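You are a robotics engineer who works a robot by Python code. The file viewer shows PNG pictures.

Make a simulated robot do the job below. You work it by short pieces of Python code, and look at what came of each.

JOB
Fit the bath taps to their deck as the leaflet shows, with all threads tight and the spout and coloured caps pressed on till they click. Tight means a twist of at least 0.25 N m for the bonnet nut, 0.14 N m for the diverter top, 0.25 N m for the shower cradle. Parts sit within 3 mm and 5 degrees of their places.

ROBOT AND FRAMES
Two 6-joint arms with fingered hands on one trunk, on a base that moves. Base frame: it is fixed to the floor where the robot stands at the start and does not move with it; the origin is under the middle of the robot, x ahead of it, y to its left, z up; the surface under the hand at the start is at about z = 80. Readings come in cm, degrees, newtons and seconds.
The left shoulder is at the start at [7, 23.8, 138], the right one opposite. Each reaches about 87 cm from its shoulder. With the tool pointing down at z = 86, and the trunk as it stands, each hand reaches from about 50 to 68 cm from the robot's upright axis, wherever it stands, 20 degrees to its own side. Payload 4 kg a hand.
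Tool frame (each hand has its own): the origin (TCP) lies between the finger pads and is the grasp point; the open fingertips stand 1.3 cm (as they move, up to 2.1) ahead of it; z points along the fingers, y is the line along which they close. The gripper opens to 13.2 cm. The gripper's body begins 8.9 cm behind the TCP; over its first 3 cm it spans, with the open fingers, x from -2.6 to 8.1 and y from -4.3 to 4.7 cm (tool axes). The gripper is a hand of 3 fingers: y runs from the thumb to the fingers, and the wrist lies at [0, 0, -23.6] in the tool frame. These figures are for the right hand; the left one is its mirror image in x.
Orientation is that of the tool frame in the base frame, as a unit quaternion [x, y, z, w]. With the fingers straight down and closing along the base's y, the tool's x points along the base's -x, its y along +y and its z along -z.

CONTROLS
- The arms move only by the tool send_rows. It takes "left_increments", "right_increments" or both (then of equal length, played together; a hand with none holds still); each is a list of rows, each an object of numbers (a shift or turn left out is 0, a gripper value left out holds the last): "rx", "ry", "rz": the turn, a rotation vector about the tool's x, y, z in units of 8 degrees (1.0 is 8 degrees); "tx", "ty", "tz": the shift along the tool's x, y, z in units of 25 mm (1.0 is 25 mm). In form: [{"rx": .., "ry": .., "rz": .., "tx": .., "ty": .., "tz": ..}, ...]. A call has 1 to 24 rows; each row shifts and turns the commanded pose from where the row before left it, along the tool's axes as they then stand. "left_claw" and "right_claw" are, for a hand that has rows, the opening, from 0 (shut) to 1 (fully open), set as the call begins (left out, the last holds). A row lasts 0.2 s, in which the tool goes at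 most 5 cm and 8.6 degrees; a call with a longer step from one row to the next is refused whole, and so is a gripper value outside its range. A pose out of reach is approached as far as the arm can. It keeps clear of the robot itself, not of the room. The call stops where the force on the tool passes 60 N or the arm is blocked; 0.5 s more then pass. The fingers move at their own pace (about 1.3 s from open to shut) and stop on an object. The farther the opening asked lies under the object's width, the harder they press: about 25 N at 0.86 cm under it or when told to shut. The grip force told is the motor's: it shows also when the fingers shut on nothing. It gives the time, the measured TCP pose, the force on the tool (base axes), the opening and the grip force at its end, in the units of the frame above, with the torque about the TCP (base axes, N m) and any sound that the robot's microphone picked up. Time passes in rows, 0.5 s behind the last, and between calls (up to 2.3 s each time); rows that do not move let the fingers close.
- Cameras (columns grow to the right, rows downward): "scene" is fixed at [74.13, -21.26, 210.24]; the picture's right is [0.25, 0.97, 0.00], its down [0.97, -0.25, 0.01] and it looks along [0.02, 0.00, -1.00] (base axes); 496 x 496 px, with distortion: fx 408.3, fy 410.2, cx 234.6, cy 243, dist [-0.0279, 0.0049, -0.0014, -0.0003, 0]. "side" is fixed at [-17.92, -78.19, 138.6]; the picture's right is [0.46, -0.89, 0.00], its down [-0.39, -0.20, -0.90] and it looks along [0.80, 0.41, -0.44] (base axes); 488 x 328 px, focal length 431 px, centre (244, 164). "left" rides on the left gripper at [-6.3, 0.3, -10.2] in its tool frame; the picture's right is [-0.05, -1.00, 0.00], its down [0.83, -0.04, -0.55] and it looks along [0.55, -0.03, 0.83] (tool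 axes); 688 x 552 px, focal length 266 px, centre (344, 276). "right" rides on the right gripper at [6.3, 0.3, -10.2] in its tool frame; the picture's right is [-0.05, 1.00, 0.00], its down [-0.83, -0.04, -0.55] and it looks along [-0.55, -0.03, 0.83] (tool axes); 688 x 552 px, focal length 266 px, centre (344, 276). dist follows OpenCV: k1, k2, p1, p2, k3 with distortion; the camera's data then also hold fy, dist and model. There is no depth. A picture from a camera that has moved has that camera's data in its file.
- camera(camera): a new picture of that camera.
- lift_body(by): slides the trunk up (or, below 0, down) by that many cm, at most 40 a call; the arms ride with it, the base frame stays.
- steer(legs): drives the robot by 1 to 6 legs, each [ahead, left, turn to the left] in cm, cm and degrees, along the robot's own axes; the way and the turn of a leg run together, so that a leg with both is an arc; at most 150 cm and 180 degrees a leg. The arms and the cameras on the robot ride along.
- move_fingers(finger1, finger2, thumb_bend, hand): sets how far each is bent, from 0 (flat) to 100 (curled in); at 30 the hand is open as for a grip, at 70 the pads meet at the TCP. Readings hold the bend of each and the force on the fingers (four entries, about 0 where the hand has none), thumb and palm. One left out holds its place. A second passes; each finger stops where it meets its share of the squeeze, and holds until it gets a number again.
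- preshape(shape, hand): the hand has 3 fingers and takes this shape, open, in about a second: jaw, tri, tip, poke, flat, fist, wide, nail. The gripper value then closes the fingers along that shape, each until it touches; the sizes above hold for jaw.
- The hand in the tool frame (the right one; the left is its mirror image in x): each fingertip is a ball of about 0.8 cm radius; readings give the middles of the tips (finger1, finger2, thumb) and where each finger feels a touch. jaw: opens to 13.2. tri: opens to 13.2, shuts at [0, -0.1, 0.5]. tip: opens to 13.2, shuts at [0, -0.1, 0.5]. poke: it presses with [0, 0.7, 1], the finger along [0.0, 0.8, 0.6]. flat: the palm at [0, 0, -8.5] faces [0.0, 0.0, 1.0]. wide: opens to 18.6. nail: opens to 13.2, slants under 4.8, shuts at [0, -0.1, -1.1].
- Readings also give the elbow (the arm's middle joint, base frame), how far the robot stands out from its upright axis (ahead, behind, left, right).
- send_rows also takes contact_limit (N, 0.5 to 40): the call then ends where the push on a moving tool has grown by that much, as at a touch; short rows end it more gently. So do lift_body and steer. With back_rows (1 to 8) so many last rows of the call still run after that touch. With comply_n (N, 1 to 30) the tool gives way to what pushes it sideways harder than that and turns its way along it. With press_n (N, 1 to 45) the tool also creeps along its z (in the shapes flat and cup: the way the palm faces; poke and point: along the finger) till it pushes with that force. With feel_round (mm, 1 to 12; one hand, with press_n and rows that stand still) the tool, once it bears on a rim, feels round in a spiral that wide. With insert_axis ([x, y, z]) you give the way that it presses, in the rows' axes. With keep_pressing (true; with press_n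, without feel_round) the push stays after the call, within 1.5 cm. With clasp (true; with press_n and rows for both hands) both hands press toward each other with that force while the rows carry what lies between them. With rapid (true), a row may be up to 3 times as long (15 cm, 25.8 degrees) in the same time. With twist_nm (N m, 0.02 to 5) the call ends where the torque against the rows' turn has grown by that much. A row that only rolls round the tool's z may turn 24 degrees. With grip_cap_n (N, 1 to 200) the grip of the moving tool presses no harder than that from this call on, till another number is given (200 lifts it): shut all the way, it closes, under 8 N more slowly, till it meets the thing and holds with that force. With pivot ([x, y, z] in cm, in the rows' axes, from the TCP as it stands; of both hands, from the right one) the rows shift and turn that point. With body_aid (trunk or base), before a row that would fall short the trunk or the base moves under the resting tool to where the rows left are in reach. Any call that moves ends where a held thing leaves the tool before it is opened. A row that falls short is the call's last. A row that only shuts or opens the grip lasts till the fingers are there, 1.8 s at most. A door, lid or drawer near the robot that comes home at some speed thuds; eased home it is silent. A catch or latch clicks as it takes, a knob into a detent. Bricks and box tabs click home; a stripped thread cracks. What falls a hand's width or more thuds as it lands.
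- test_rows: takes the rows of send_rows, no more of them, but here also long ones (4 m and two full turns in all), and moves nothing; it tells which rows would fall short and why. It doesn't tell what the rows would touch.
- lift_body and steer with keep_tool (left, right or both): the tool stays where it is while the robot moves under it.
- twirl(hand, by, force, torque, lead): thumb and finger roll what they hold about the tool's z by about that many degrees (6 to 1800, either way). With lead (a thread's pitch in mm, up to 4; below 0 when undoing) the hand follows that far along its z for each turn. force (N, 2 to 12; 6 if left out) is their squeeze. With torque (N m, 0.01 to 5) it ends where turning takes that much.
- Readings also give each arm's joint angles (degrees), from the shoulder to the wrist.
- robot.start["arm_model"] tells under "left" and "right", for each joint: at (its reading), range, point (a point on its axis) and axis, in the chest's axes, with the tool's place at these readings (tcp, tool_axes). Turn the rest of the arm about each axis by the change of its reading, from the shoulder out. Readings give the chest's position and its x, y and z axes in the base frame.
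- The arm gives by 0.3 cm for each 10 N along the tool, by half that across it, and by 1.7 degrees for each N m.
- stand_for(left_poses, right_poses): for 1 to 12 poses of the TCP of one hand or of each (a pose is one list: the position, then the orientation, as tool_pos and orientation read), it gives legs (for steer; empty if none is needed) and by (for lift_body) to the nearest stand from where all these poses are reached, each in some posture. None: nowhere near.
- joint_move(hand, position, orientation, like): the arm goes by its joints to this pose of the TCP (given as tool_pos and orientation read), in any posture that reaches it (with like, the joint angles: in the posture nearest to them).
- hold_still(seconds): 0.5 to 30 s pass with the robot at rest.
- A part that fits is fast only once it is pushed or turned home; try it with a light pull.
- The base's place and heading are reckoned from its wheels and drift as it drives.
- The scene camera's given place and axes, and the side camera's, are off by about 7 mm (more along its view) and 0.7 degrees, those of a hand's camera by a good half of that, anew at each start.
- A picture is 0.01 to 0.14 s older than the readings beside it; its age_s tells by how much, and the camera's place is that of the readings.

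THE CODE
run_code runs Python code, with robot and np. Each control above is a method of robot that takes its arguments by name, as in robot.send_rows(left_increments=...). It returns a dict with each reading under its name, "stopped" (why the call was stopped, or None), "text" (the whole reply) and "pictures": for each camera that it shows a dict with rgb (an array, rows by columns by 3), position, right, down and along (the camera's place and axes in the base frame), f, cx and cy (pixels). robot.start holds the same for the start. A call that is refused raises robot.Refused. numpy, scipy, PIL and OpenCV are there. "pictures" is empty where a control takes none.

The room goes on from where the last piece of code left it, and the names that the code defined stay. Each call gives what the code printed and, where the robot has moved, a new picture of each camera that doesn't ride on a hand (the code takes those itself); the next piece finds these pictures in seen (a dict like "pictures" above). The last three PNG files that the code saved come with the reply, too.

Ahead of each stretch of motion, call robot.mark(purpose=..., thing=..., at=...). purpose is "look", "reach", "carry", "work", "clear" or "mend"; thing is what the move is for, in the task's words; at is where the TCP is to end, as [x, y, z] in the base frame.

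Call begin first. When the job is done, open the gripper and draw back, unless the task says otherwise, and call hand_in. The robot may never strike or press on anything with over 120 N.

Request:
begin()

```text
The code runs in /workdir/runs/start0.
time: 0.0
left_tool_pos: [63.83, 9.18, 106.15]
left_orientation: [0.0, 1.0, 0.0, 0.0]
left_contact_force: [-0.8, 0.1, -0.4]
left_moment: [-0.01, 0.01, 0.03]
left_gripper_width: 13.19
left_finger_force: 0.1
left_shape: jaw
left_bend: [30.0, 30.0, 30.0]
left_finger forces: [0.0, 0.0, 0.0, 0.0, 0.0, 0.1]
left_fingertips: [[-1.15, 7.46, 0.48], [1.23, 7.43, 0.53], [-0.02, -7.46, 0.44]]
left_joint angles: [53.1, -16.1, 0.0, 56.5, -10.2, -110.2, 99.5]
left_elbow: [33.41, 14.82, 121.98]
right_tool_pos: [39.71, -47.07, 106.23]
right_orientation: [0.0, 1.0, 0.001, -0.001]
right_contact_force: [0.1, -0.7, 0.1]
right_moment: [0.0, -0.02, 0.02]
right_gripper_width: 13.17
right_finger_force: 0.1
right_shape: jaw
right_bend: [30.0, 30.0, 30.0]
right_finger forces: [0.1, 0.0, 0.0, 0.0, 0.1, 0.0]
right_fingertips: [[1.15, 7.34, 0.44], [-1.14, 7.39, 0.51], [0.05, -7.49, 0.35]]
right_joint angles: [-15.0, 91.9, 0.0, 111.8, 86.1, -75.4, -67.4]
right_elbow: [10.31, -55.83, 138.5]
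trunk travel left (down, up): [-82.5, 11.5]
robot x, y, heading: [0.0, 0.0, -0.2]
stands out: [72.6, 23.5, 30.4, 62.4]
chest position: [0.33, -0.17, 137.95]
chest axes: [[1.0, 0.0, -0.0027], [0.0, 1.0, 0.0015], [0.0027, -0.0015, 1.0]]
at 0 s; pictures: scene, side
```

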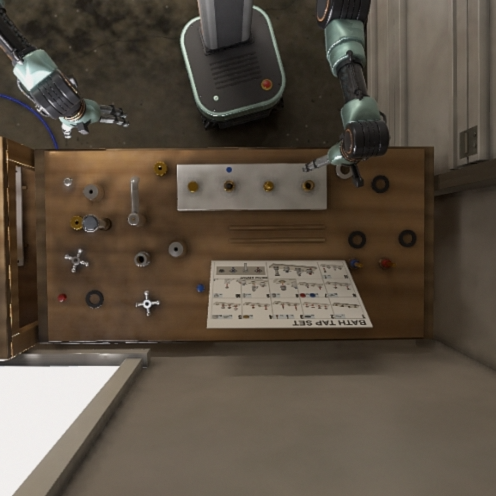

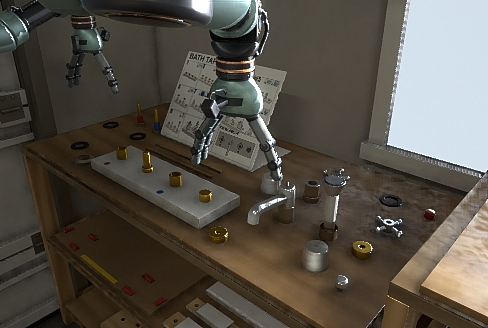

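```python
from PIL import Image
import numpy as np, os
print(robot.start.keys())
print(os.getcwd())
pics={}
for c in ['scene','side','left','right']:
    r=robot.camera(camera=c)
    p=r['pictures'][c]
    pics[c]=p
    print(c,{k:(v if k!='rgb' else v.shape) for k,v in p.items()})
Image.fromarray(pics['left']['rgb']).resize((1376,1104),Image.LANCZOS).save('left0.png')
Image.fromarray(pics['right']['rgb']).resize((1376,1104),Image.LANCZOS).save('right0.png')
Image.fromarray(pics['scene']['rgb']).crop((20,130,450,350)).resize((1720,880),Image.LANCZOS).save('scene0.png')
```

```text
dict_keys(['stopped', 'text', 'time', 'left_tool_pos', 'left_orientation', 'left_contact_force', 'left_moment', 'left_gripper_width', 'left_finger_force', 'left_shape', 'left_bend', 'left_finger forces', 'left_fingertips', 'left_joint angles', 'left_elbow', 'right_tool_pos', 'right_orientation', 'right_contact_force', 'right_moment', 'right_gripper_width', 'right_finger_force', 'right_shape', 'right_bend', 'right_finger forces', 'right_fingertips', 'right_joint angles', 'right_elbow', 'trunk travel left (down, up)', 'robot x, y, heading', 'stands out', 'chest position', 'chest axes', 'pictures', 'arm_model'])
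/workdir/runs/start0
scene {'position': array([ 74.13, -21.26, 210.24]), 'right': array([0.2525, 0.9676, 0.0045]), 'down': array([ 0.9675, -0.2526,  0.0149]), 'along': array([ 1.560e-02,  6.000e-04, -9.999e-01]), 'f': 408.3, 'cx': 234.6, 'cy': 243.0, 'fy': 410.2, 'dist': array([-0.0279,  0.0049, -0.0014, -0.0003,  0.    ]), 'model': 'radial', 'age_s': 0.121, 'rgb': (496, 496, 3)}
side {'position': array([-17.92, -78.19, 138.6 ]), 'right': array([ 0.4577, -0.8891,  0.    ]), 'down': array([-0.3932, -0.2024, -0.8969]), 'along': array([ 0.7974,  0.4105, -0.4423]), 'f': 431.0, 'cx': 244.0, 'cy': 164.0, 'age_s': 0.128, 'rgb': (328, 488, 3)}
left {'position': array([ 70.19,   9.33, 116.39]), 'right': array([ 0.0532, -0.9986, -0.0016]), 'down': array([-0.8297, -0.0451,  0.5564]), 'along': array([-0.5556, -0.0282, -0.831 ]), 'f': 265.7, 'cx': 344.0, 'cy': 276.0, 'age_s': 0.108, 'rgb': (552, 688, 3)}
right {'position': array([ 33.27, -46.82, 116.4 ]), 'right': array([0.0527, 0.9987, 0.001 ]), 'down': array([ 0.8319, -0.0445,  0.5532]), 'along': array([ 0.5524, -0.0283, -0.833 ]), 'f': 265.7, 'cx': 344.0, 'cy': 276.0, 'age_s': 0.13, 'rgb': (552, 688, 3)}
at 0 s; pictures: left0.png, right0.png, scene0.png
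```

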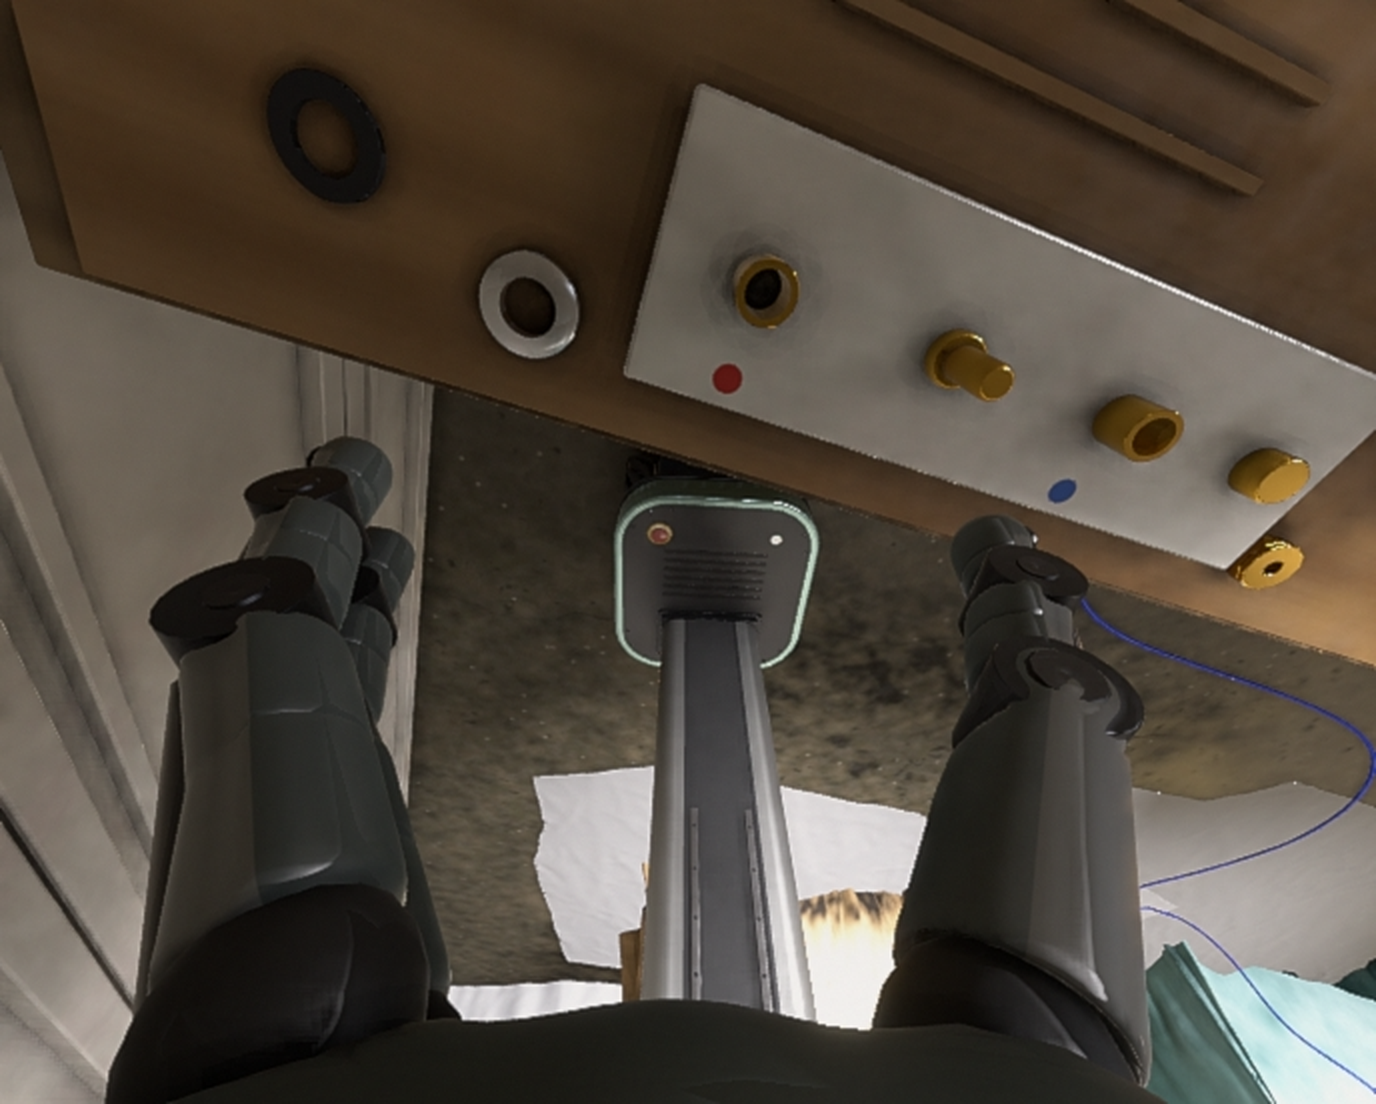

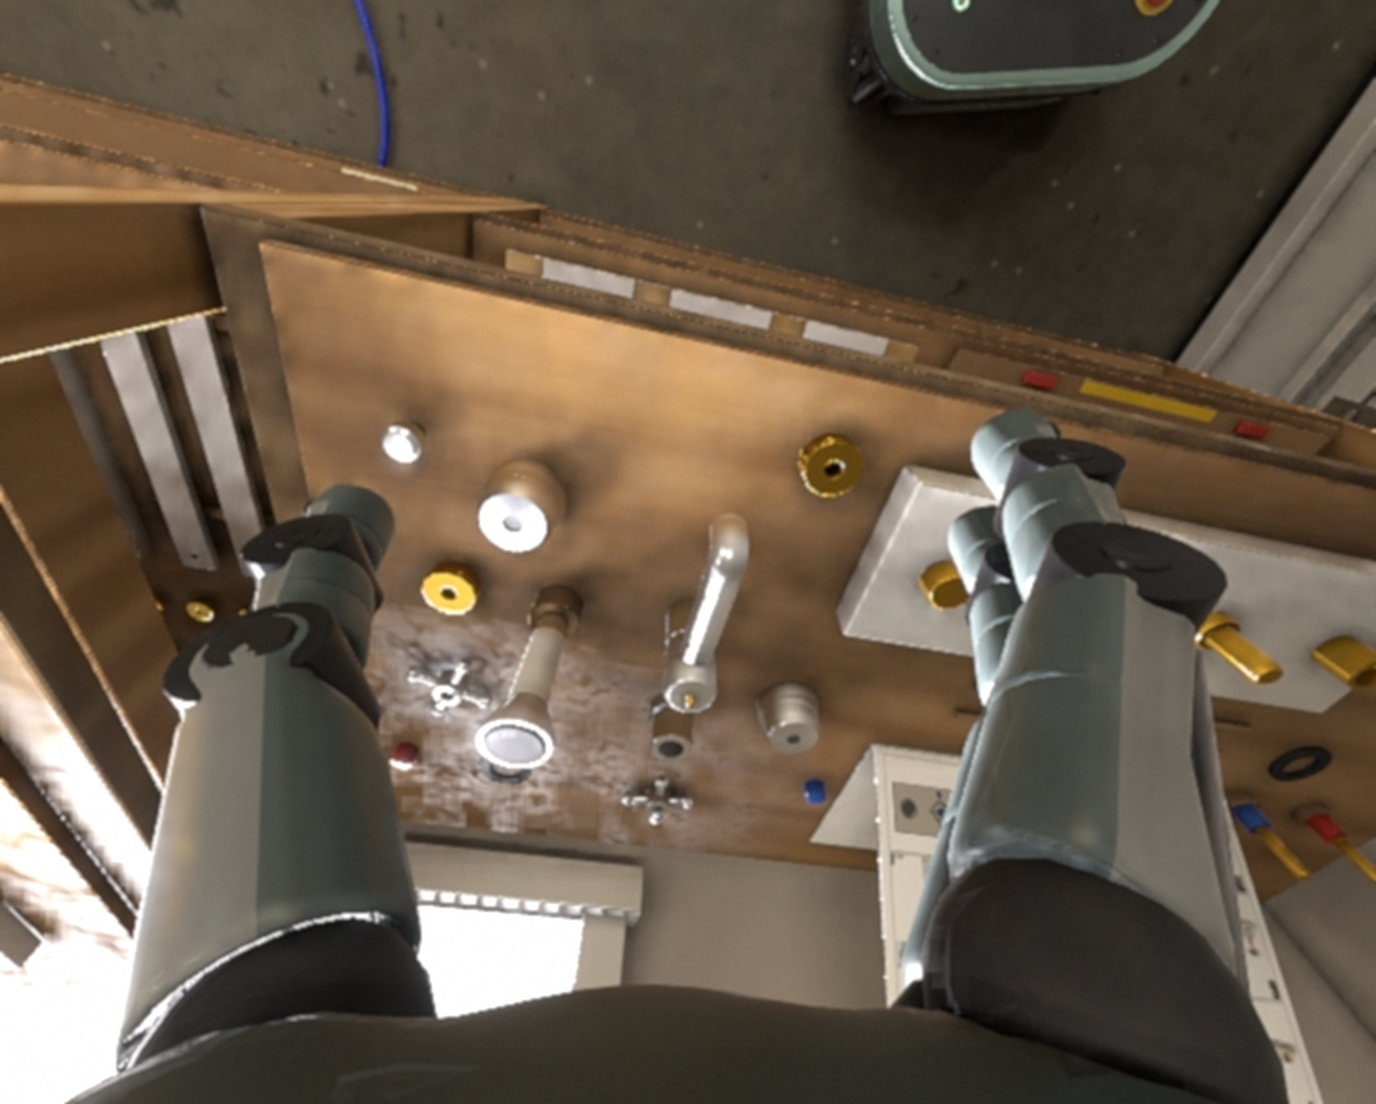

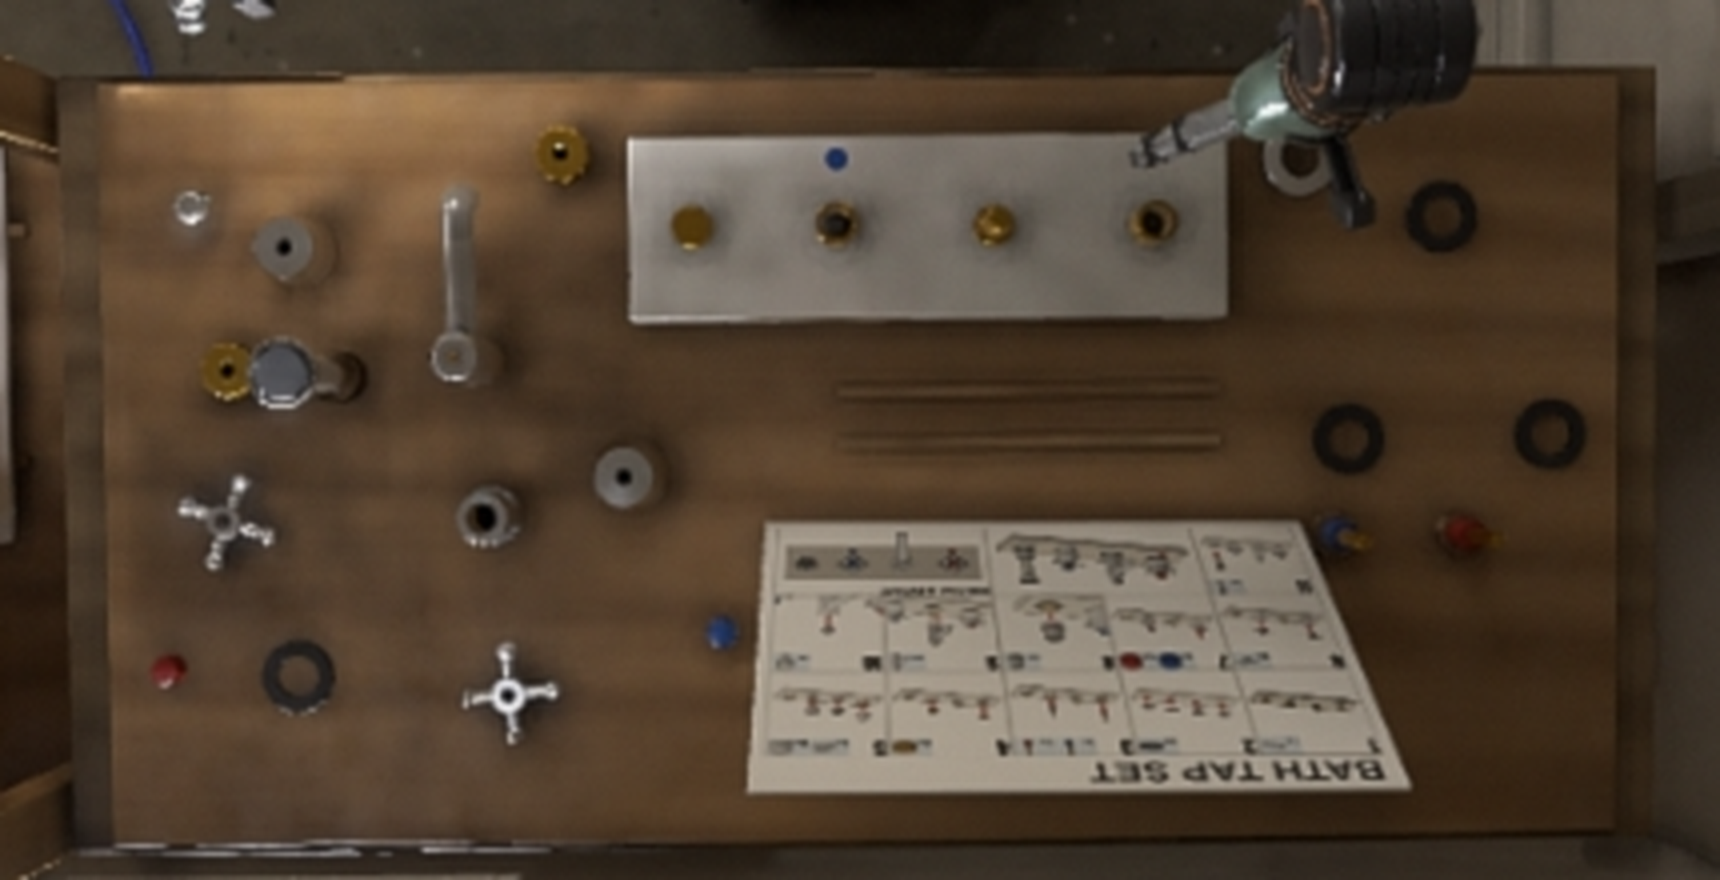

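```python
import cv2
from scipy.spatial.transform import Rotation as Rot, Slerp
np.set_printoptions(precision=3,suppress=True,linewidth=160)
def ray(p,u,v):
    if 'dist' in p and p.get('dist') is not None:
        K=np.array([[p['f'],0,p['cx']],[0,p['fy'],p['cy']],[0,0,1]])
        x,y=cv2.undistortPoints(np.array([[[u,v]]],float),K,np.array(p['dist']))[0,0]
    else:
        x=(u-p['cx'])/p['f']; y=(v-p['cy'])/p['f']
    d=np.array(p['along'])+x*np.array(p['right'])+y*np.array(p['down'])
    return np.array(p['position']),d/np.linalg.norm(d)
def onz(p,u,v,z):
    o,d=ray(p,u,v); return o+d*(z-o[2])/d[2]
def proj(p,P):
    P=np.atleast_2d(np.array(P,float))-np.array(p['position'])
    z=P@p['along']; x=P@p['right']/z; y=P@p['down']/z
    if 'dist' in p and p.get('dist') is not None:
        k1,k2,p1,p2,k3=p['dist']; r2=x*x+y*y; s=1+k1*r2+k2*r2*r2+k3*r2**3
        x,y=x*s+2*p1*x*y+p2*(r2+2*x*x), y*s+p1*(r2+2*y*y)+2*p2*x*y
        return np.stack([x*p['f']+p['cx'],y*p['fy']+p['cy']],1)
    return np.stack([x*p['f']+p['cx'],y*p['f']+p['cy']],1)
def tri(*obs):
    A=np.zeros((3,3));b=np.zeros(3);L=[]
    for p,u,v in obs:
        o,d=ray(p,u,v);M=np.eye(3)-np.outer(d,d);A+=M;b+=M@o;L.append((o,M))
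    X=np.linalg.solve(A,b)
    return X,[round(float(np.linalg.norm(M@(X-o))),2) for o,M in L]
def crop(p,box,s,name,gain=1.0,grid=0):
    im=Image.fromarray(p['rgb']).crop(box)
    im=im.resize((int(im.width*s),int(im.height*s)),Image.BICUBIC)
    a=np.array(im).astype(float)
    if gain!=1: a=255*(a/255)**(1/gain)
    a=np.ascontiguousarray(a.clip(0,255).astype(np.uint8))
    if grid:
        for u in range(int(np.ceil(box[0]/grid))*grid,box[2],grid):
            x=int((u-box[0]+.5)*s); cv2.line(a,(x,0),(x,10),(0,255,0),1); cv2.putText(a,str(u),(x+2,22),0,.45,(0,255,0),1)
        for v in range(int(np.ceil(box[1]/grid))*grid,box[3],grid):
            y=int((v-box[1]+.5)*s); cv2.line(a,(0,y),(10,y),(0,255,0),1); cv2.putText(a,str(v),(12,y+5),0,.45,(0,255,0),1)
    if name: Image.fromarray(a).save(name)
    return a
crop(pics['side'],(60,30,300,250),6,'a.png',1.3,20)
crop(pics['side'],(230,130,470,310),6,'b.png',1.3,20)
import json
print(robot.start['arm_model'])
print(robot.start['text'])
```

```text
{'left': {'at': [53.06, -16.1, 0.0, 56.46, -10.2, -110.23, 99.46], 'range': [[-66.0, 170.0], [-23.0, 147.0], [0.0, 0.0], [2.0, 144.0], [-164.0, 164.0], [-115.0, 115.0], [-172.0, 172.0]], 'point': [[6.63, 17.0, 0.04], [6.63, 23.98, 0.03], [14.03, 21.3, -5.5], [33.09, 15.06, -16.01], [43.35, 12.83, -15.23], [63.17, 9.55, -7.72], [63.19, 9.54, -13.22]], 'axis': [[0.0, -1.0, 0.0015], [0.5988, 0.0012, 0.8009], [0.0, 0.0, 0.0], [-0.2221, -0.9605, 0.1675], [-0.9242, 0.1527, -0.3499], [-0.1635, -0.9865, 0.0016], [-0.0042, 0.0023, 1.0]], 'slides': [False, False, False, False, False, False, False], 'tcp': [63.27, 9.5, -31.36], 'tool_axes': [[-1.0, -0.0009, -0.0042], [-0.0009, 1.0, -0.0023], [0.0042, -0.0023, -1.0]]}, 'right': {'at': [-14.98, 91.94, 0.0, 111.81, 86.08, -75.38, -67.43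], 'range': [[-66.0, 170.0], [-23.0, 147.0], [0.0, 0.0], [2.0, 144.0], [-164.0, 164.0], [-115.0, 115.0], [-172.0, 172.0]], 'point': [[6.63, -16.58, 0.09], [6.63, -23.56, 0.1], [6.71, -33.17, 0.43], [9.8, -55.59, 0.43], [19.93, -54.62, -2.28], [39.11, -46.67, -7.65], [39.13, -46.68, -13.15]], 'axis': [[0.0, -1.0, 0.0015], [-0.9667, 0.0004, 0.2559], [0.0, 0.0, 0.0], [0.2558, 0.0354, 0.9661], [0.8943, 0.3709, -0.2503], [0.3838, -0.9234, 0.003], [0.0031, -0.0019, -1.0]], 'slides': [False, False, False, False, False, False, False], 'tcp': [39.18, -46.71, -31.29], 'tool_axes': [[-1.0, -0.0001, -0.0031], [-0.0001, 1.0, -0.0019], [0.0031, -0.0019, -1.0]]}}
time: 0.0
left_tool_pos: [63.83, 9.18, 106.15]
left_orientation: [0.0, 1.0, 0.0, 0.0]
left_contact_force: [-0.8, 0.1, -0.4]
left_moment: [-0.01, 0.01, 0.03]
left_gripper_width: 13.19
left_finger_force: 0.1
left_shape: jaw
left_bend: [30.0, 30.0, 30.0]
left_finger forces: [0.0, 0.0, 0.0, 0.0, 0.0, 0.1]
left_fingertips: [[-1.15, 7.46, 0.48], [1.23, 7.43, 0.53], [-0.02, -7.46, 0.44]]
left_joint angles: [53.1, -16.1, 0.0, 56.5, -10.2, -110.2, 99.5]
left_elbow: [33.41, 14.82, 121.98]
right_tool_pos: [39.71, -47.07, 106.23]
right_orientation: [0.0, 1.0, 0.001, -0.001]
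right_contact_force: [0.1, -0.7, 0.1]
right_moment: [0.0, -0.02, 0.02]
right_gripper_width: 13.17
right_finger_force: 0.1
right_shape: jaw
right_bend: [30.0, 30.0, 30.0]
right_finger forces: [0.1, 0.0, 0.0, 0.0, 0.1, 0.0]
right_fingertips: [[1.15, 7.34, 0.44], [-1.14, 7.39, 0.51], [0.05, -7.49, 0.35]]
right_joint angles: [-15.0, 91.9, 0.0, 111.8, 86.1, -75.4, -67.4]
right_elbow: [10.31, -55.83, 138.5]
trunk travel left (down, up): [-82.5, 11.5]
robot x, y, heading: [0.0, 0.0, -0.2]
stands out: [72.6, 23.5, 30.4, 62.4]
chest position: [0.33, -0.17, 137.95]
chest axes: [[1.0, 0.0, -0.0027], [0.0, 1.0, 0.0015], [0.0027, -0.0015, 1.0]]
at 0 s; pictures: a.png, b.png
```

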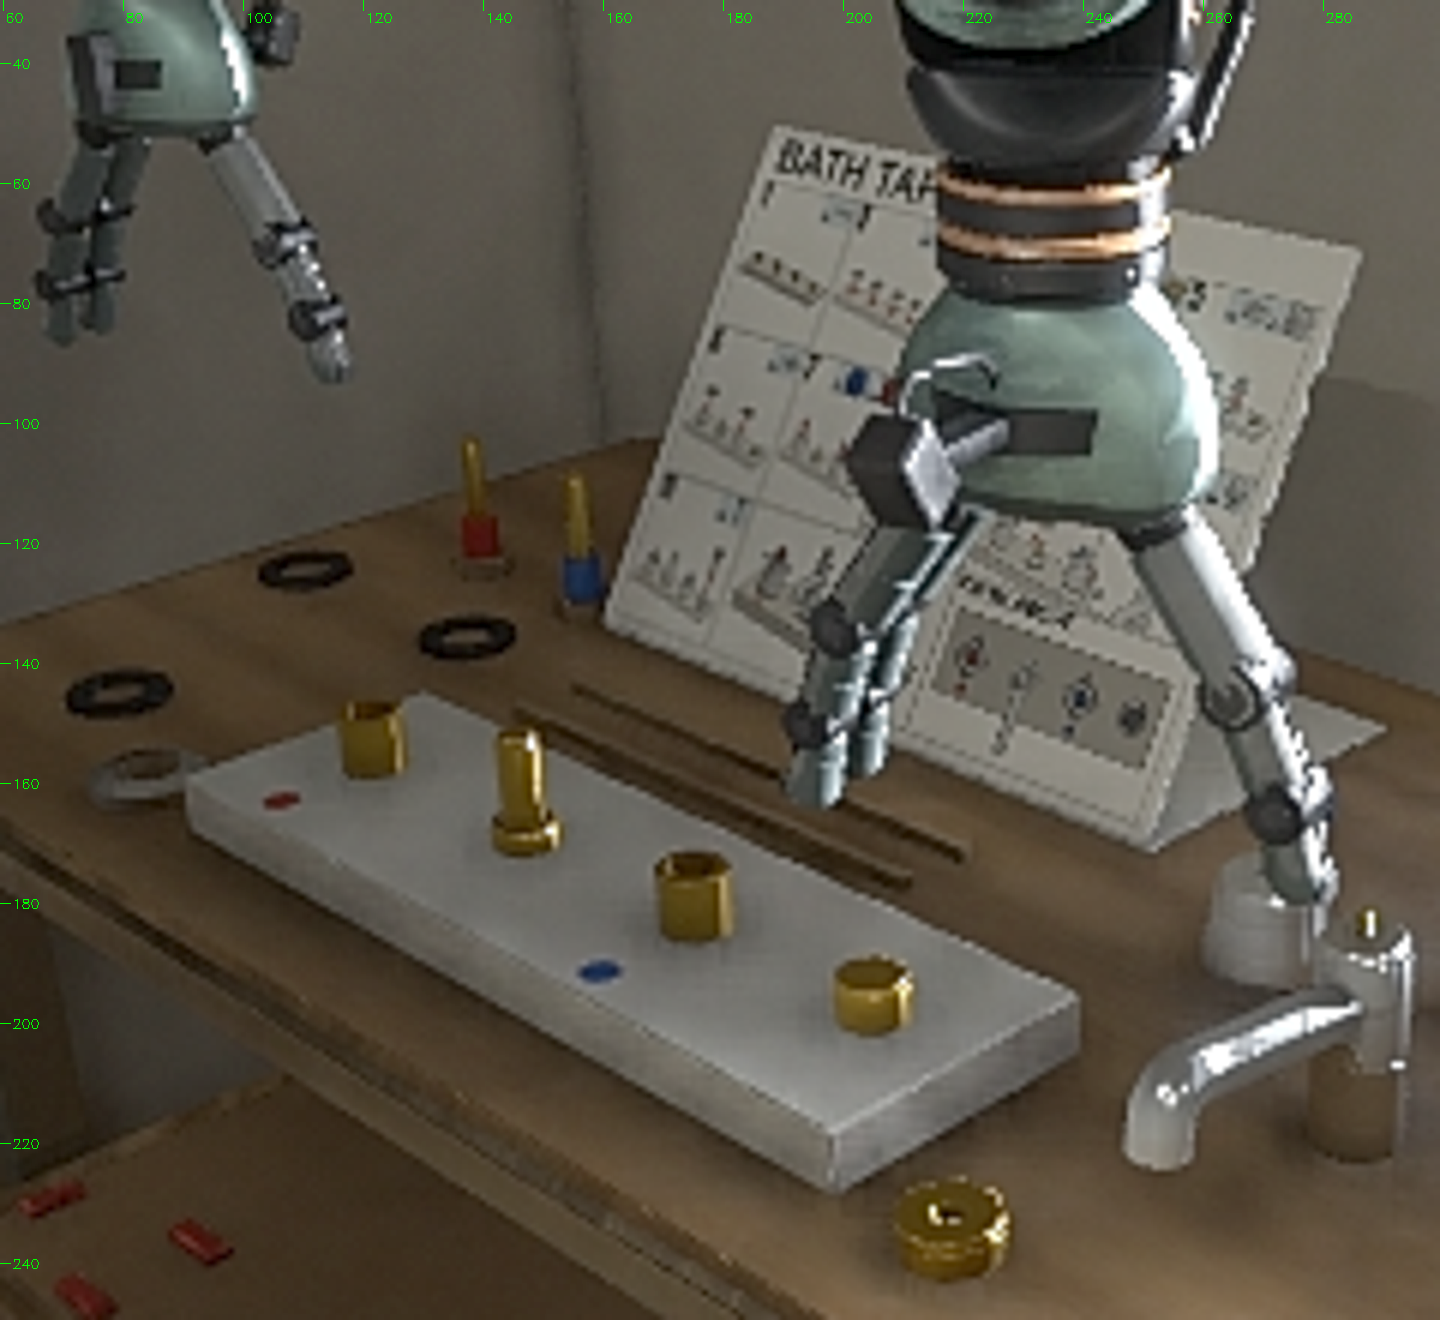

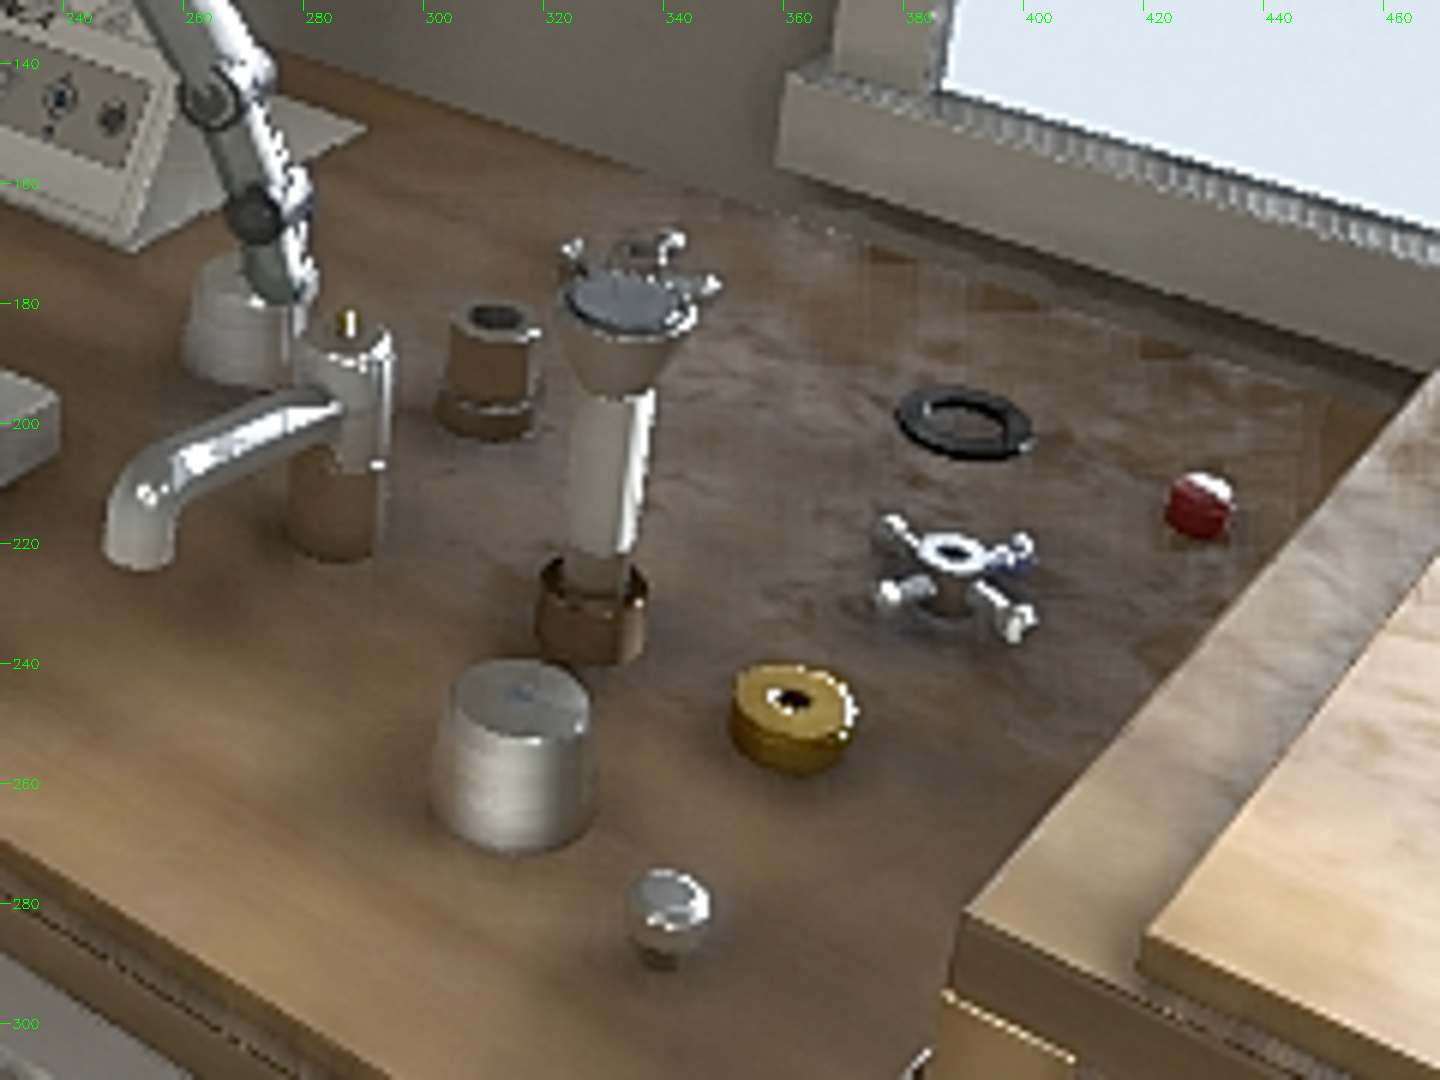

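```python
S,D,L0,R0=pics['scene'],pics['side'],pics['left'],pics['right']
def s4(x,y): return (S,20+x/4-.5,130+y/4-.5)
def da(x,y): return (D,60+x/6-.5,30+y/6-.5)
def db(x,y): return (D,230+x/6-.5,130+y/6-.5)
def l2(x,y): return (L0,x/2-.5,y/2-.5)
def r2(x,y): return (R0,x/2-.5,y/2-.5)
T={
'leaf TL':[s4(1411,789),da(773,127)],
'leaf TR':[s4(748,793),da(1362,252)],
'leaf BL':[s4(1299,521),da(602,625)],
'leaf BR':[s4(766,521),da(1150,850),r2(873,745)],
'deck near R':[s4(628,138),da(836,1131),l2(1228,568),r2(917,472)],
'deck far R':[s4(629,322),da(1080,996),r2(843,634)],
'deck far L':[s4(1228,317),da(425,692),l2(700,85)],
'deck near L':[da(186,782),l2(625,373)],
'blue dot':[s4(836,158),da(599,971),l2(1062,490)],
'red dot':[da(280,800),l2(727,379)],
'hot top':[s4(1155,222),da(372,710),l2(767,292)],
'spig top':[s4(997,222),da(521,737),l2(996,381)],
'cold top':[s4(835,222),da(693,867),l2(1154,432)],
'shower top':[s4(691,227),da(873,972),l2(1282,478)],
'nutA top':[s4(560,153),da(950,1212),l2(1273,568),r2(832,468)],
'nutB top':[s4(227,371),db(795,699),r2(448,593)],
'shroudA top':[s4(283,247),db(522,695),r2(512,523)],
'shroudB top':[s4(623,477),r2(794,739)],
'knob top':[s4(190,208),db(668,893),r2(401,445)],
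'spout pin':[s4(453,356),db(348,313),r2(690,702)],
'cradle top':[s4(484,517),db(497,317),r2(671,747)],
'head top':[s4(281,372),db(628,300),r2(516,745)],
'crossA':[s4(222,522),db(953,552),r2(445,693)],
'crossB':[s4(508,695),db(640,248),r2(656,803)],
'redcap':[s4(166,671),db(1200,490),r2(402,755)],
'bluecap':[s4(720,633),r2(815,795)],
'washerR':[s4(298,677),db(963,420)],
'washer1':[s4(1441,216),da(119,690),l2(326,135)],
'washer2':[s4(1348,438),da(467,635),r2(1300,764)],
'washer3':[s4(1550,433),da(305,568)],
'ring':[s4(1297,160),da(148,772),l2(528,304)],
'redcart top':[s4(1494,538),da(471,438)],
'bluecart top':[s4(1362,541),da(574,477),r2(1302,873)],
}
POS={}
for k,v in T.items():
    X,e=tri(*v); POS[k]=X; print(k,X,e)
```

```text
leaf TL [105.001   6.735 108.423] [0.36, 0.36]
leaf TR [ 94.524 -33.552 108.238] [0.2, 0.2]
leaf BL [90.149 10.337 82.816] [0.49, 0.49]
leaf BR [ 79.536 -30.222  82.693] [0.63, 0.1, 0.56]
deck near R [ 48.995 -32.282  84.602] [0.74, 0.78, 0.76, 0.4]
deck far R [ 61.971 -35.956  85.436] [0.22, 0.13, 0.34]
deck far L [73.829  8.762 85.328] [0.74, 0.38, 0.61]
deck near L [61.485 12.624 84.635] [0.07, 0.07]
blue dot [ 54.665 -16.959  84.822] [0.94, 0.56, 0.85]
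red dot [61.551  6.653 84.97 ] [0.07, 0.07]
hot top [65.898  4.823 88.025] [1.05, 0.45, 0.89]
spig top [62.943 -6.825 90.012] [0.9, 0.55, 0.81]
cold top [ 59.779 -18.326  87.614] [1.01, 0.56, 0.92]
shower top [ 57.106 -28.903  86.617] [0.86, 0.58, 0.83]
nutA top [ 48.515 -37.605  83.3  ] [0.78, 0.51, 0.78, 0.46]
nutB top [ 57.547 -66.809  84.009] [0.19, 0.07, 0.15]
shroudA top [ 50.007 -59.306  86.715] [0.19, 0.03, 0.17]
shroudB top [ 73.278 -39.337  86.357] [0.29, 0.29]
knob top [ 45.027 -65.855  84.861] [0.39, 0.09, 0.32]
spout pin [ 61.694 -48.064  92.205] [0.17, 0.26, 0.29]
cradle top [ 73.456 -50.215  86.911] [0.29, 0.21, 0.32]
head top [ 60.201 -58.823  96.228] [0.1, 0.18, 0.24]
crossA [ 68.565 -70.137  84.311] [0.21, 0.26, 0.3]
crossB [ 87.111 -52.654  84.139] [0.36, 0.5, 0.68]
redcap [ 78.556 -77.863  83.408] [0.22, 0.42, 0.54]
bluecap [ 86.908 -35.69   83.26 ] [0.43, 0.43]
washerR [ 81.833 -68.21   82.672] [0.07, 0.07]
washer1 [70.785 27.296 83.056] [1.1, 0.26, 1.01]
washer2 [85.268 15.395 82.684] [0.99, 0.3, 1.05]
washer3 [88.523 31.02  83.251] [0.54, 0.54]
ring [63.695 17.902 82.993] [1.11, 0.2, 1.01]
redcart top [94.016 21.889 91.076] [0.51, 0.51]
bluecart top [92.147 12.358 90.285] [0.89, 0.39, 0.99]
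at 0 s; pictures: none, as the robot has not moved
```

```python
from scipy.optimize import least_squares
from scipy.interpolate import CubicSpline, PchipInterpolator
AM=robot.start['arm_model']
last=dict(robot.start)
TH=np.radians(-14.63)
EV=np.array([np.cos(TH),np.sin(TH),0]); EU=np.array([-np.sin(TH),np.cos(TH),0]); EZ=np.array([0,0,1.])
def W(v,u,z): return v*EV+u*EU+z*EZ
def VU(P): return np.array([P@EV,P@EU,P[2]])
def Rz(d): return Rot.from_euler('z',d,degrees=True)
def Ry(d): return Rot.from_euler('y',d,degrees=True)
def Rx(d): return Rot.from_euler('x',d,degrees=True)
RD=Rot.from_quat([0,1,0,0])
def down(yaw): return Rz(yaw)*RD
def pose(h,r=None):
    r=r or last
    return np.array(r[h+'_tool_pos'],float),Rot.from_quat(r[h+'_orientation'])
def yaw_of(R):
    y=R.apply([0,1,0]); return np.degrees(np.arctan2(-y[0],y[1]))
def fk(h,q,chest=None,pts=False):
    m=AM[h]; cp,cR=chest if chest else (np.array(last['chest position']),np.array(last['chest axes']).T)
    Rm=np.eye(3); t=np.zeros(3); out=[]
    for i in range(7):
        a=np.array(m['axis'][i]); p=np.array(m['point'][i])
        out.append(cp+cR@(Rm@p+t))
        if np.linalg.norm(a)<.5: continue
        Ri=Rot.from_rotvec(a/np.linalg.norm(a)*np.radians(q[i]-m['at'][i])).as_matrix()
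        t=t+Rm@(p-Ri@p); Rm=Rm@Ri
    P=cp+cR@(Rm@np.array(m['tcp'])+t); Rt=cR@Rm@np.array(m['tool_axes']).T
    return (P,Rt,out) if pts else (P,Rt)
IDX=[0,1,3,4,5,6]
def ik(h,P,R,q0=None,chest=None):
    q0=np.array(q0 if q0 is not None else last[h+'_joint angles'],float)
    rg=np.array(AM[h]['range'])[IDX]; Rm=R.as_matrix()
    def f(x):
        q=np.zeros(7);q[IDX]=x; p,r=fk(h,q,chest)
        return np.r_[p-P,30*Rot.from_matrix(Rm.T@r).as_rotvec()]
    s=least_squares(f,np.clip(q0[IDX],rg[:,0]+.01,rg[:,1]-.01),bounds=(rg[:,0],rg[:,1]),xtol=1e-6,max_nfev=60)
    q=np.zeros(7);q[IDX]=s.x
    return q,float(np.linalg.norm(s.fun))
def path(P0,R0,wps,v=4.0,w=7.5,nmin=2,ease=True):
    # smooth path through waypoints [(P,R),...]; v cm/row, w deg/row at most
    Ps=[np.array(P0,float)]+[np.array(a,float) for a,b in wps]; Rs=[R0]+[b for a,b in wps]
    d=[max(np.linalg.norm(Ps[i+1]-Ps[i])/v,np.degrees((Rs[i].inv()*Rs[i+1]).magnitude())/w,1e-3) for i in range(len(wps))]
    s=np.r_[0,np.cumsum(d)]
    fP=PchipInterpolator(s,np.array(Ps)); fR=Slerp(s,Rot.concatenate(Rs))
    ss=np.linspace(0,s[-1],400); PP=fP(ss); RR=fR(ss)
    c=np.maximum(np.linalg.norm(np.diff(PP,axis=0),axis=1)/v,np.degrees((RR[:-1].inv()*RR[1:]).magnitude())/w)+1e-9
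    c=np.r_[0,np.cumsum(c)]; tot=c[-1]
    n=max(nmin,int(np.ceil(tot+(1.0 if ease else 0))))
    wt=np.ones(n)
    if ease and n>=3: wt[0]=wt[-1]=.5
    t=np.cumsum(wt)/wt.sum()*tot
    st=np.clip(np.interp(t,c,ss),0,s[-1])
    return [(fP(x),fR(x)) for x in st]
def rows_of(P0,R0,pl):
    rows=[];P,R=P0,R0
    for Q,Sx in pl:
        t=R.inv().apply(Q-P)/2.5; r=np.degrees((R.inv()*Sx).as_rotvec())/8
        rows.append(dict(tx=float(t[0]),ty=float(t[1]),tz=float(t[2]),rx=float(r[0]),ry=float(r[1]),rz=float(r[2]))); P,R=Q,Sx
    return rows
def show(r,h):
    P,R=pose(h,r)
    print(f"t={r['time']} stop={r['stopped']} {h} P={P} vu={VU(P)} yaw={yaw_of(R):.1f} z={R.apply([0,0,1])} F={r[h+'_contact_force']} M={r[h+'_moment']} w={r[h+'_gripper_width']} g={r[h+'_finger_force']} q={r[h+'_joint angles']}")
    ex=[l for l in r['text'].split('\n') if not l.startswith(('left_','right_','time:','trunk travel','robot x','stands out','chest '))]
    if ex: print('   ',' | '.join(ex))
def upd(r):
    global last
    if 'left_tool_pos' in r: last=r
    return r
def check(h,pl,chest=None,q=None,every=1):
    q=np.array(q if q is not None else last[h+'_joint angles'],float)
    for i,(P,R) in enumerate(pl):
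        q,e=ik(h,P,R,q,chest)
        if i%every==0 or i==len(pl)-1 or e>.3:
            o=fk(h,q,chest,True)[2]; print(i,P.round(1),q.round(0),'err',round(e,2),'elb',o[3].round(0),'wr',o[5].round(0))
    return q
for k,X in POS.items(): print(k,VU(X).round(1))
def Rlook(pitch,yaw=-14.6): return Rz(yaw)*Ry(-pitch)*RD
LC=np.mean([POS[k] for k in ['leaf TL','leaf TR','leaf BL','leaf BR']],0)
LU=(POS['leaf TL']+POS['leaf TR']-POS['leaf BL']-POS['leaf BR'])/2; LU/=np.linalg.norm(LU); LN=np.cross(LU,EU); LN/=np.linalg.norm(LN)
print(LC,LU,LN)
R1=Rlook(78); cam=LC+LN*19+LU*1-EU*7
P1=cam-R1.apply([-6.3,.3,-10.2]); print(P1,VU(P1),'dist to leaflet',(P1-LC)@LN)
P0,R0_=pose('left'); pl=path(P0,R0_,[(P1,R1)])
check('left',pl)
print(robot.test_rows(left_increments=rows_of(P0,R0_,pl))['text'])
```

```text
leaf TL [ 99.9  33.  108.4]
leaf TR [ 99.9  -8.6 108.2]
leaf BL [84.6 32.8 82.8]
leaf BR [84.6 -9.2 82.7]
deck near R [ 55.6 -18.9  84.6]
deck far R [ 69.  -19.1  85.4]
deck far L [69.2 27.1 85.3]
deck near L [56.3 27.7 84.6]
blue dot [57.2 -2.6 84.8]
red dot [57.9 22.  85. ]
hot top [62.5 21.3 88. ]
spig top [62.6  9.3 90. ]
cold top [62.5 -2.6 87.6]
shower top [ 62.6 -13.5  86.6]
nutA top [ 56.4 -24.1  83.3]
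nutB top [ 72.6 -50.1  84. ]
shroudA top [ 63.4 -44.8  86.7]
shroudB top [ 80.8 -19.6  86.4]
knob top [ 60.2 -52.3  84.9]
spout pin [ 71.8 -30.9  92.2]
cradle top [ 83.8 -30.   86.9]
head top [ 73.1 -41.7  96.2]
crossA [ 84.1 -50.5  84.3]
crossB [ 97.6 -28.9  84.1]
redcap [ 95.7 -55.5  83.4]
bluecap [ 93.1 -12.6  83.3]
washerR [ 96.4 -45.3  82.7]
washer1 [61.6 44.3 83.1]
washer2 [78.6 36.4 82.7]
washer3 [77.8 52.4 83.3]
ring [57.1 33.4 83. ]
redcart top [85.4 44.9 91.1]
bluecart top [86.  35.2 90.3]
[ 92.302 -11.676  95.542] [ 0.5   -0.116  0.858] [-0.83   0.217  0.514]
[ 83.574 -16.922  97.877] [85.138  4.735 97.877] dist to leaflet 7.308706151071331
0 [ 64.7   8.  105.8] [  53.  -17.    0.   55.  -11. -106.  100.] err 0.0 elb [ 33.  14. 122.] wr [ 63.   8. 129.]
1 [ 66.5   5.6 105. ] [ 50. -20.   0.  57. -14. -98.  99.] err 0.0 elb [ 32.  13. 121.] wr [ 62.   6. 128.]
2 [ 68.3   3.2 104.3] [ 48. -22.   0.  57. -16. -89.  99.] err 0.0 elb [ 31.  12. 120.] wr [ 61.   4. 127.]
3 [ 70.1   0.9 103.5] [ 47. -23.   0.  55. -17. -79.  99.] err 0.78 elb [ 31.  11. 120.] wr [ 61.   3. 125.]
4 [ 71.9  -1.5 102.8] [ 48. -23.   0.  50. -16. -68.  99.] err 1.91 elb [ 31.  11. 120.] wr [ 61.   2. 123.]
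5 [ 73.7  -3.9 102. ] [ 49. -23.   0.  43. -16. -56. 100.] err 2.8 elb [ 31.  11. 121.] wr [ 61.   1. 120.]
6 [ 75.5  -6.2 101.3] [ 54. -23.   0.  28. -19. -39. 104.] err 3.33 elb [ 33.  11. 123.] wr [ 62.  -0. 117.]
7 [ 77.3  -8.6 100.5] [ 65. -23.   0.   2. -33. -17. 123.] err 3.28 elb [ 35.  11. 128.] wr [ 60.  -1. 114.]
8 [ 79.1 -11.   99.8] [ 60. -23.   0.   6. -51.  -9. 137.] err 4.32 elb [ 34.  11. 126.] wr [ 59.  -1. 111.]
9 [ 80.9 -13.4  99. ] [ 56. -23.   0.  10. -90.  -4. 172.] err 6.29 elb [ 33.  11. 124.] wr [ 58.  -1. 109.]
10 [ 82.7 -15.7  98.3] [ 51. -23.   0.  17. -94.  -1. 172.] err 9.21 elb [ 32.  11. 122.] wr [ 58.  -1. 109.]
11 [ 83.6 -16.9  97.9] [ 53. -23.   0.   9.   2.  11.  76.] err 10.4 elb [ 32.  11. 123.] wr [ 57.  -1. 107.]
left hand would fall short: row 2, 3, 4, 5, 6, 7, 8, 9, 10, 11, 12 (row 2: the arm would meet the robot's body; short by 1.2 cm and 3.0 degrees; no clear posture reaches the last pose from here; it does with the base 0.0 cm ahead and -20.0 to the left and the trunk moved by -30.0; with body_aid the robot looks for a place from which the rows are in reach)
left fingertips at the last pose, as now bent (base frame): [[86.0, -9.8, 99.1], [85.5, -9.7, 96.7], [81.9, -24.2, 97.9]]
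at 0 s; pictures: scene, side
```

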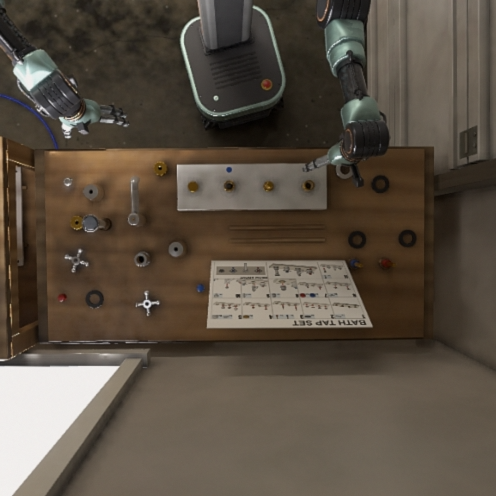

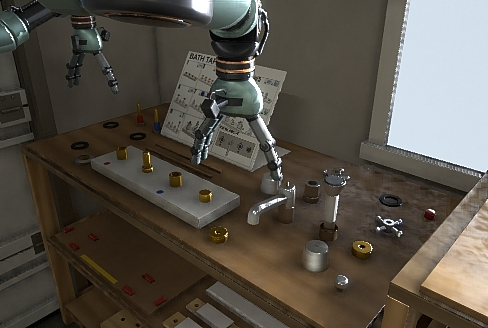

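```python
X,e=tri((S,266.5,84),l2(659,534)); print('button',X,e)
zb=X[2]-2
for uv in [(180,35),(193,100),(205,116),(222,122),(250,116),(275,108),(285,92),(268,15),(225,128),(280,112)]:
    print(uv,onz(S,*uv,zb).round(1))
for uv in [(35,149),(433,147),(433,339),(40,342),(45,151),(424,149)]:
    print(uv,VU(onz(S,*uv,81)).round(1))
crop(S,(160,0,320,160),6,'a.png',1.8,20)
# reach map, right arm, tool down, robot frame
def chest_at(x,y,hd,z): return (np.array([x,y,z])+Rz(hd).apply([0.33,-0.17,0]),Rz(hd).as_matrix())
for zc in [138,128,120,112]:
  print('chest z',zc)
  for y in [10,0,-10,-20,-30,-40,-50,-60]:
    s=f'{y:4d} '
    for x in range(30,80,5):
        q,e=ik('right',np.array([x,y,84.]),down(0),[20,30,0,80,30,-90,-40],chest_at(0,0,0,zc))
        s+=(f'[{q[1]:4.0f}{q[3]:4.0f}{q[5]:5.0f}{q[6]:5.0f}]' if e<.2 else '[       ---       ]')
    print(s)
```

```text
button [ 8.469 12.582 16.852] [0.27, 0.27]
(180, 35) [-25.  -21.4  14.9]
(193, 100) [  6.5 -23.2  14.9]
(205, 116) [ 15.3 -19.6  14.9]
(222, 122) [ 20.1 -12.4  14.9]
(250, 116) [20.7  1.2 14.9]
(275, 108) [20.  13.7 14.9]
(285, 92) [13.8 20.3 14.9]
(268, 15) [-23.7  21.7  14.9]
(225, 128) [ 23.2 -11.8  14.9]
(280, 112) [22.4 15.6 14.9]
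(35, 149) [ 49.4 -64.5  81. ]
(433, 147) [48.6 61.9 81. ]
(433, 339) [109.8  62.5  81. ]
(40, 342) [110.6 -63.4  81. ]
(45, 151) [ 50.1 -61.3  81. ]
(424, 149) [49.3 59.  81. ]
chest z 138
  10 [       ---       ][       ---       ][       ---       ][       ---       ][       ---       ][       ---       ][       ---       ][       ---       ][       ---       ][       ---       ]
   0 [       ---       ][       ---       ][       ---       ][       ---       ][       ---       ][       ---       ][       ---       ][       ---       ][       ---       ][       ---       ]
 -10 [       ---       ][       ---       ][       ---       ][ -22  86  -93  -88][ -18  74  -91  -85][ -16  58  -87  -82][ -13  33  -77  -79][       ---       ][       ---       ][       ---       ]
 -20 [ -11 117  -95  -95][  -9 110  -97  -93][  -7 101  -98  -91][  -6  91  -97  -90][  -5  79  -95  -89][  -4  64  -90  -88][  -4  44  -82  -87][       ---       ][       ---       ][       ---       ]
 -30 [  17 116  -94  -82][  15 109  -96  -85][  12 100  -97  -88][  10  90  -96  -90][   9  78  -94  -92][   7  63  -90  -93][   6  42  -81  -95][       ---       ][       ---       ][       ---       ]
 -40 [  42 110  -80  -77][  35 102  -87  -83][  30  94  -90  -88][  25  84  -91  -93][  21  71  -90  -97][  18  55  -86 -100][  15  26  -74 -104][       ---       ][       ---       ][       ---       ]
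 -50 [  58  98  -66  -83][  49  90  -76  -90][  41  82  -82  -96][  35  71  -85 -101][  30  56  -83 -106][  26  33  -76 -112][       ---       ][       ---       ][       ---       ][       ---       ]
 -60 [  63  80  -62 -101][  54  72  -72 -106][  47  61  -77 -111][  40  47  -78 -117][  35  11  -66 -128][       ---       ][       ---       ][       ---       ][       ---       ][       ---       ]
chest z 128
  10 [       ---       ][       ---       ][       ---       ][       ---       ][       ---       ][       ---       ][       ---       ][       ---       ][       ---       ][       ---       ]
   0 [       ---       ][       ---       ][       ---       ][       ---       ][       ---       ][       ---       ][       ---       ][       ---       ][       ---       ][       ---       ]
 -10 [       ---       ][       ---       ][       ---       ][       ---       ][ -23  89 -107  -90][ -19  75 -104  -85][ -16  58  -98  -82][ -13  29  -86  -79][       ---       ][       ---       ]
 -20 [ -17 133 -113 -102][ -13 125 -115  -98][       ---       ][  -8 105 -114  -92][  -7  94 -112  -90][  -5  81 -108  -89][  -4  65 -101  -88][  -4  41  -91  -87][       ---       ][       ---       ]
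 -30 [  28 132 -108  -71][  21 124 -112  -77][  17 115 -114  -82][  13 105 -113  -86][  11  93 -111  -89][   9  80 -107  -92][   7  64 -101  -93][   6  40  -91  -95][       ---       ][       ---       ]
 -40 [  78 125  -67  -53][  53 117  -92  -69][  40 108 -101  -78][  32  98 -105  -85][  26  87 -106  -91][  22  73 -103  -96][  18  55  -97 -100][  15  20  -81 -104][       ---       ][       ---       ]
 -50 [       ---       ][  78 105  -67  -74][  56  96  -89  -85][  45  86  -96  -93][  37  74  -99 -100][  31  58  -96 -106][  26  33  -87 -111][       ---       ][       ---       ][       ---       ]
 -60 [       ---       ][  82  87  -62  -93][  61  78  -84 -100][  50  67  -91 -108][  42  51  -91 -115][  35  22  -81 -123][       ---       ][       ---       ][       ---       ][       ---       ]
chest z 120
  10 [       ---       ][       ---       ][       ---       ][       ---       ][       ---       ][       ---       ][       ---       ][       ---       ][       ---       ][       ---       ]
   0 [       ---       ][       ---       ][       ---       ][       ---       ][       ---       ][       ---       ][       ---       ][ -22  11  -84  -68][       ---       ][       ---       ]
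 -10 [       ---       ][       ---       ][       ---       ][       ---       ][       ---       ][       ---       ][ -17  68 -110  -83][ -14  46 -101  -80][       ---       ][       ---       ]
 -20 [       ---       ][       ---       ][       ---       ][       ---       ][       ---       ][       ---       ][  -5  73 -114  -88][  -4  53 -105  -87][       ---       ][       ---       ]
 -30 [  42 141 -115  -55][       ---       ][       ---       ][       ---       ][       ---       ][       ---       ][   8  72 -113  -93][   7  52 -104  -94][       ---       ][       ---       ]
 -40 [       ---       ][  81 125  -80  -55][  51 116 -107  -69][  38 106 -115  -79][       ---       ][  24  81 -114  -94][  20  65 -109  -99][  16  42  -99 -102][       ---       ][       ---       ]
 -50 [       ---       ][       ---       ][  73 104  -87  -77][  53  94 -104  -87][  42  82 -109  -96][  34  68 -108 -103][  28  48 -101 -109][       ---       ][       ---       ][       ---       ]
 -60 [       ---       ][       ---       ][  76  86  -83  -94][  58  75  -99 -103][  47  62 -102 -111][  39  42  -98 -118][       ---       ][       ---       ][       ---       ][       ---       ]
chest z 112
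  10 [       ---       ][       ---       ][       ---       ][       ---       ][       ---       ][       ---       ][       ---       ][       ---       ][       ---       ][       ---       ]
   0 [       ---       ][       ---       ][       ---       ][       ---       ][       ---       ][       ---       ][       ---       ][ -23  31 -101  -70][       ---       ][       ---       ]
 -10 [       ---       ][       ---       ][       ---       ][       ---       ][       ---       ][       ---       ][       ---       ][ -15  52 -112  -80][       ---       ][       ---       ]
 -20 [       ---       ][       ---       ][       ---       ][       ---       ][       ---       ][       ---       ][       ---       ][  -4  58 -115  -88][  -3  26  -99  -87][       ---       ]
 -30 [       ---       ][       ---       ][       ---       ][       ---       ][       ---       ][       ---       ][       ---       ][   7  58 -115  -94][   6  23  -98  -95][       ---       ]
 -40 [       ---       ][       ---       ][  59 120 -113  -62][       ---       ][       ---       ][       ---       ][       ---       ][  17  48 -110 -102][       ---       ][       ---       ]
 -50 [       ---       ][       ---       ][       ---       ][  58  97 -112  -83][       ---       ][       ---       ][  30  54 -112 -108][  24  12  -92 -114][       ---       ][       ---       ]
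 -60 [       ---       ][       ---       ][       ---       ][  63  79 -107 -100][  50  66 -112 -109][  41  49 -108 -117][       ---       ][       ---       ][       ---       ][       ---       ]
at 0 s; pictures: a.png
```

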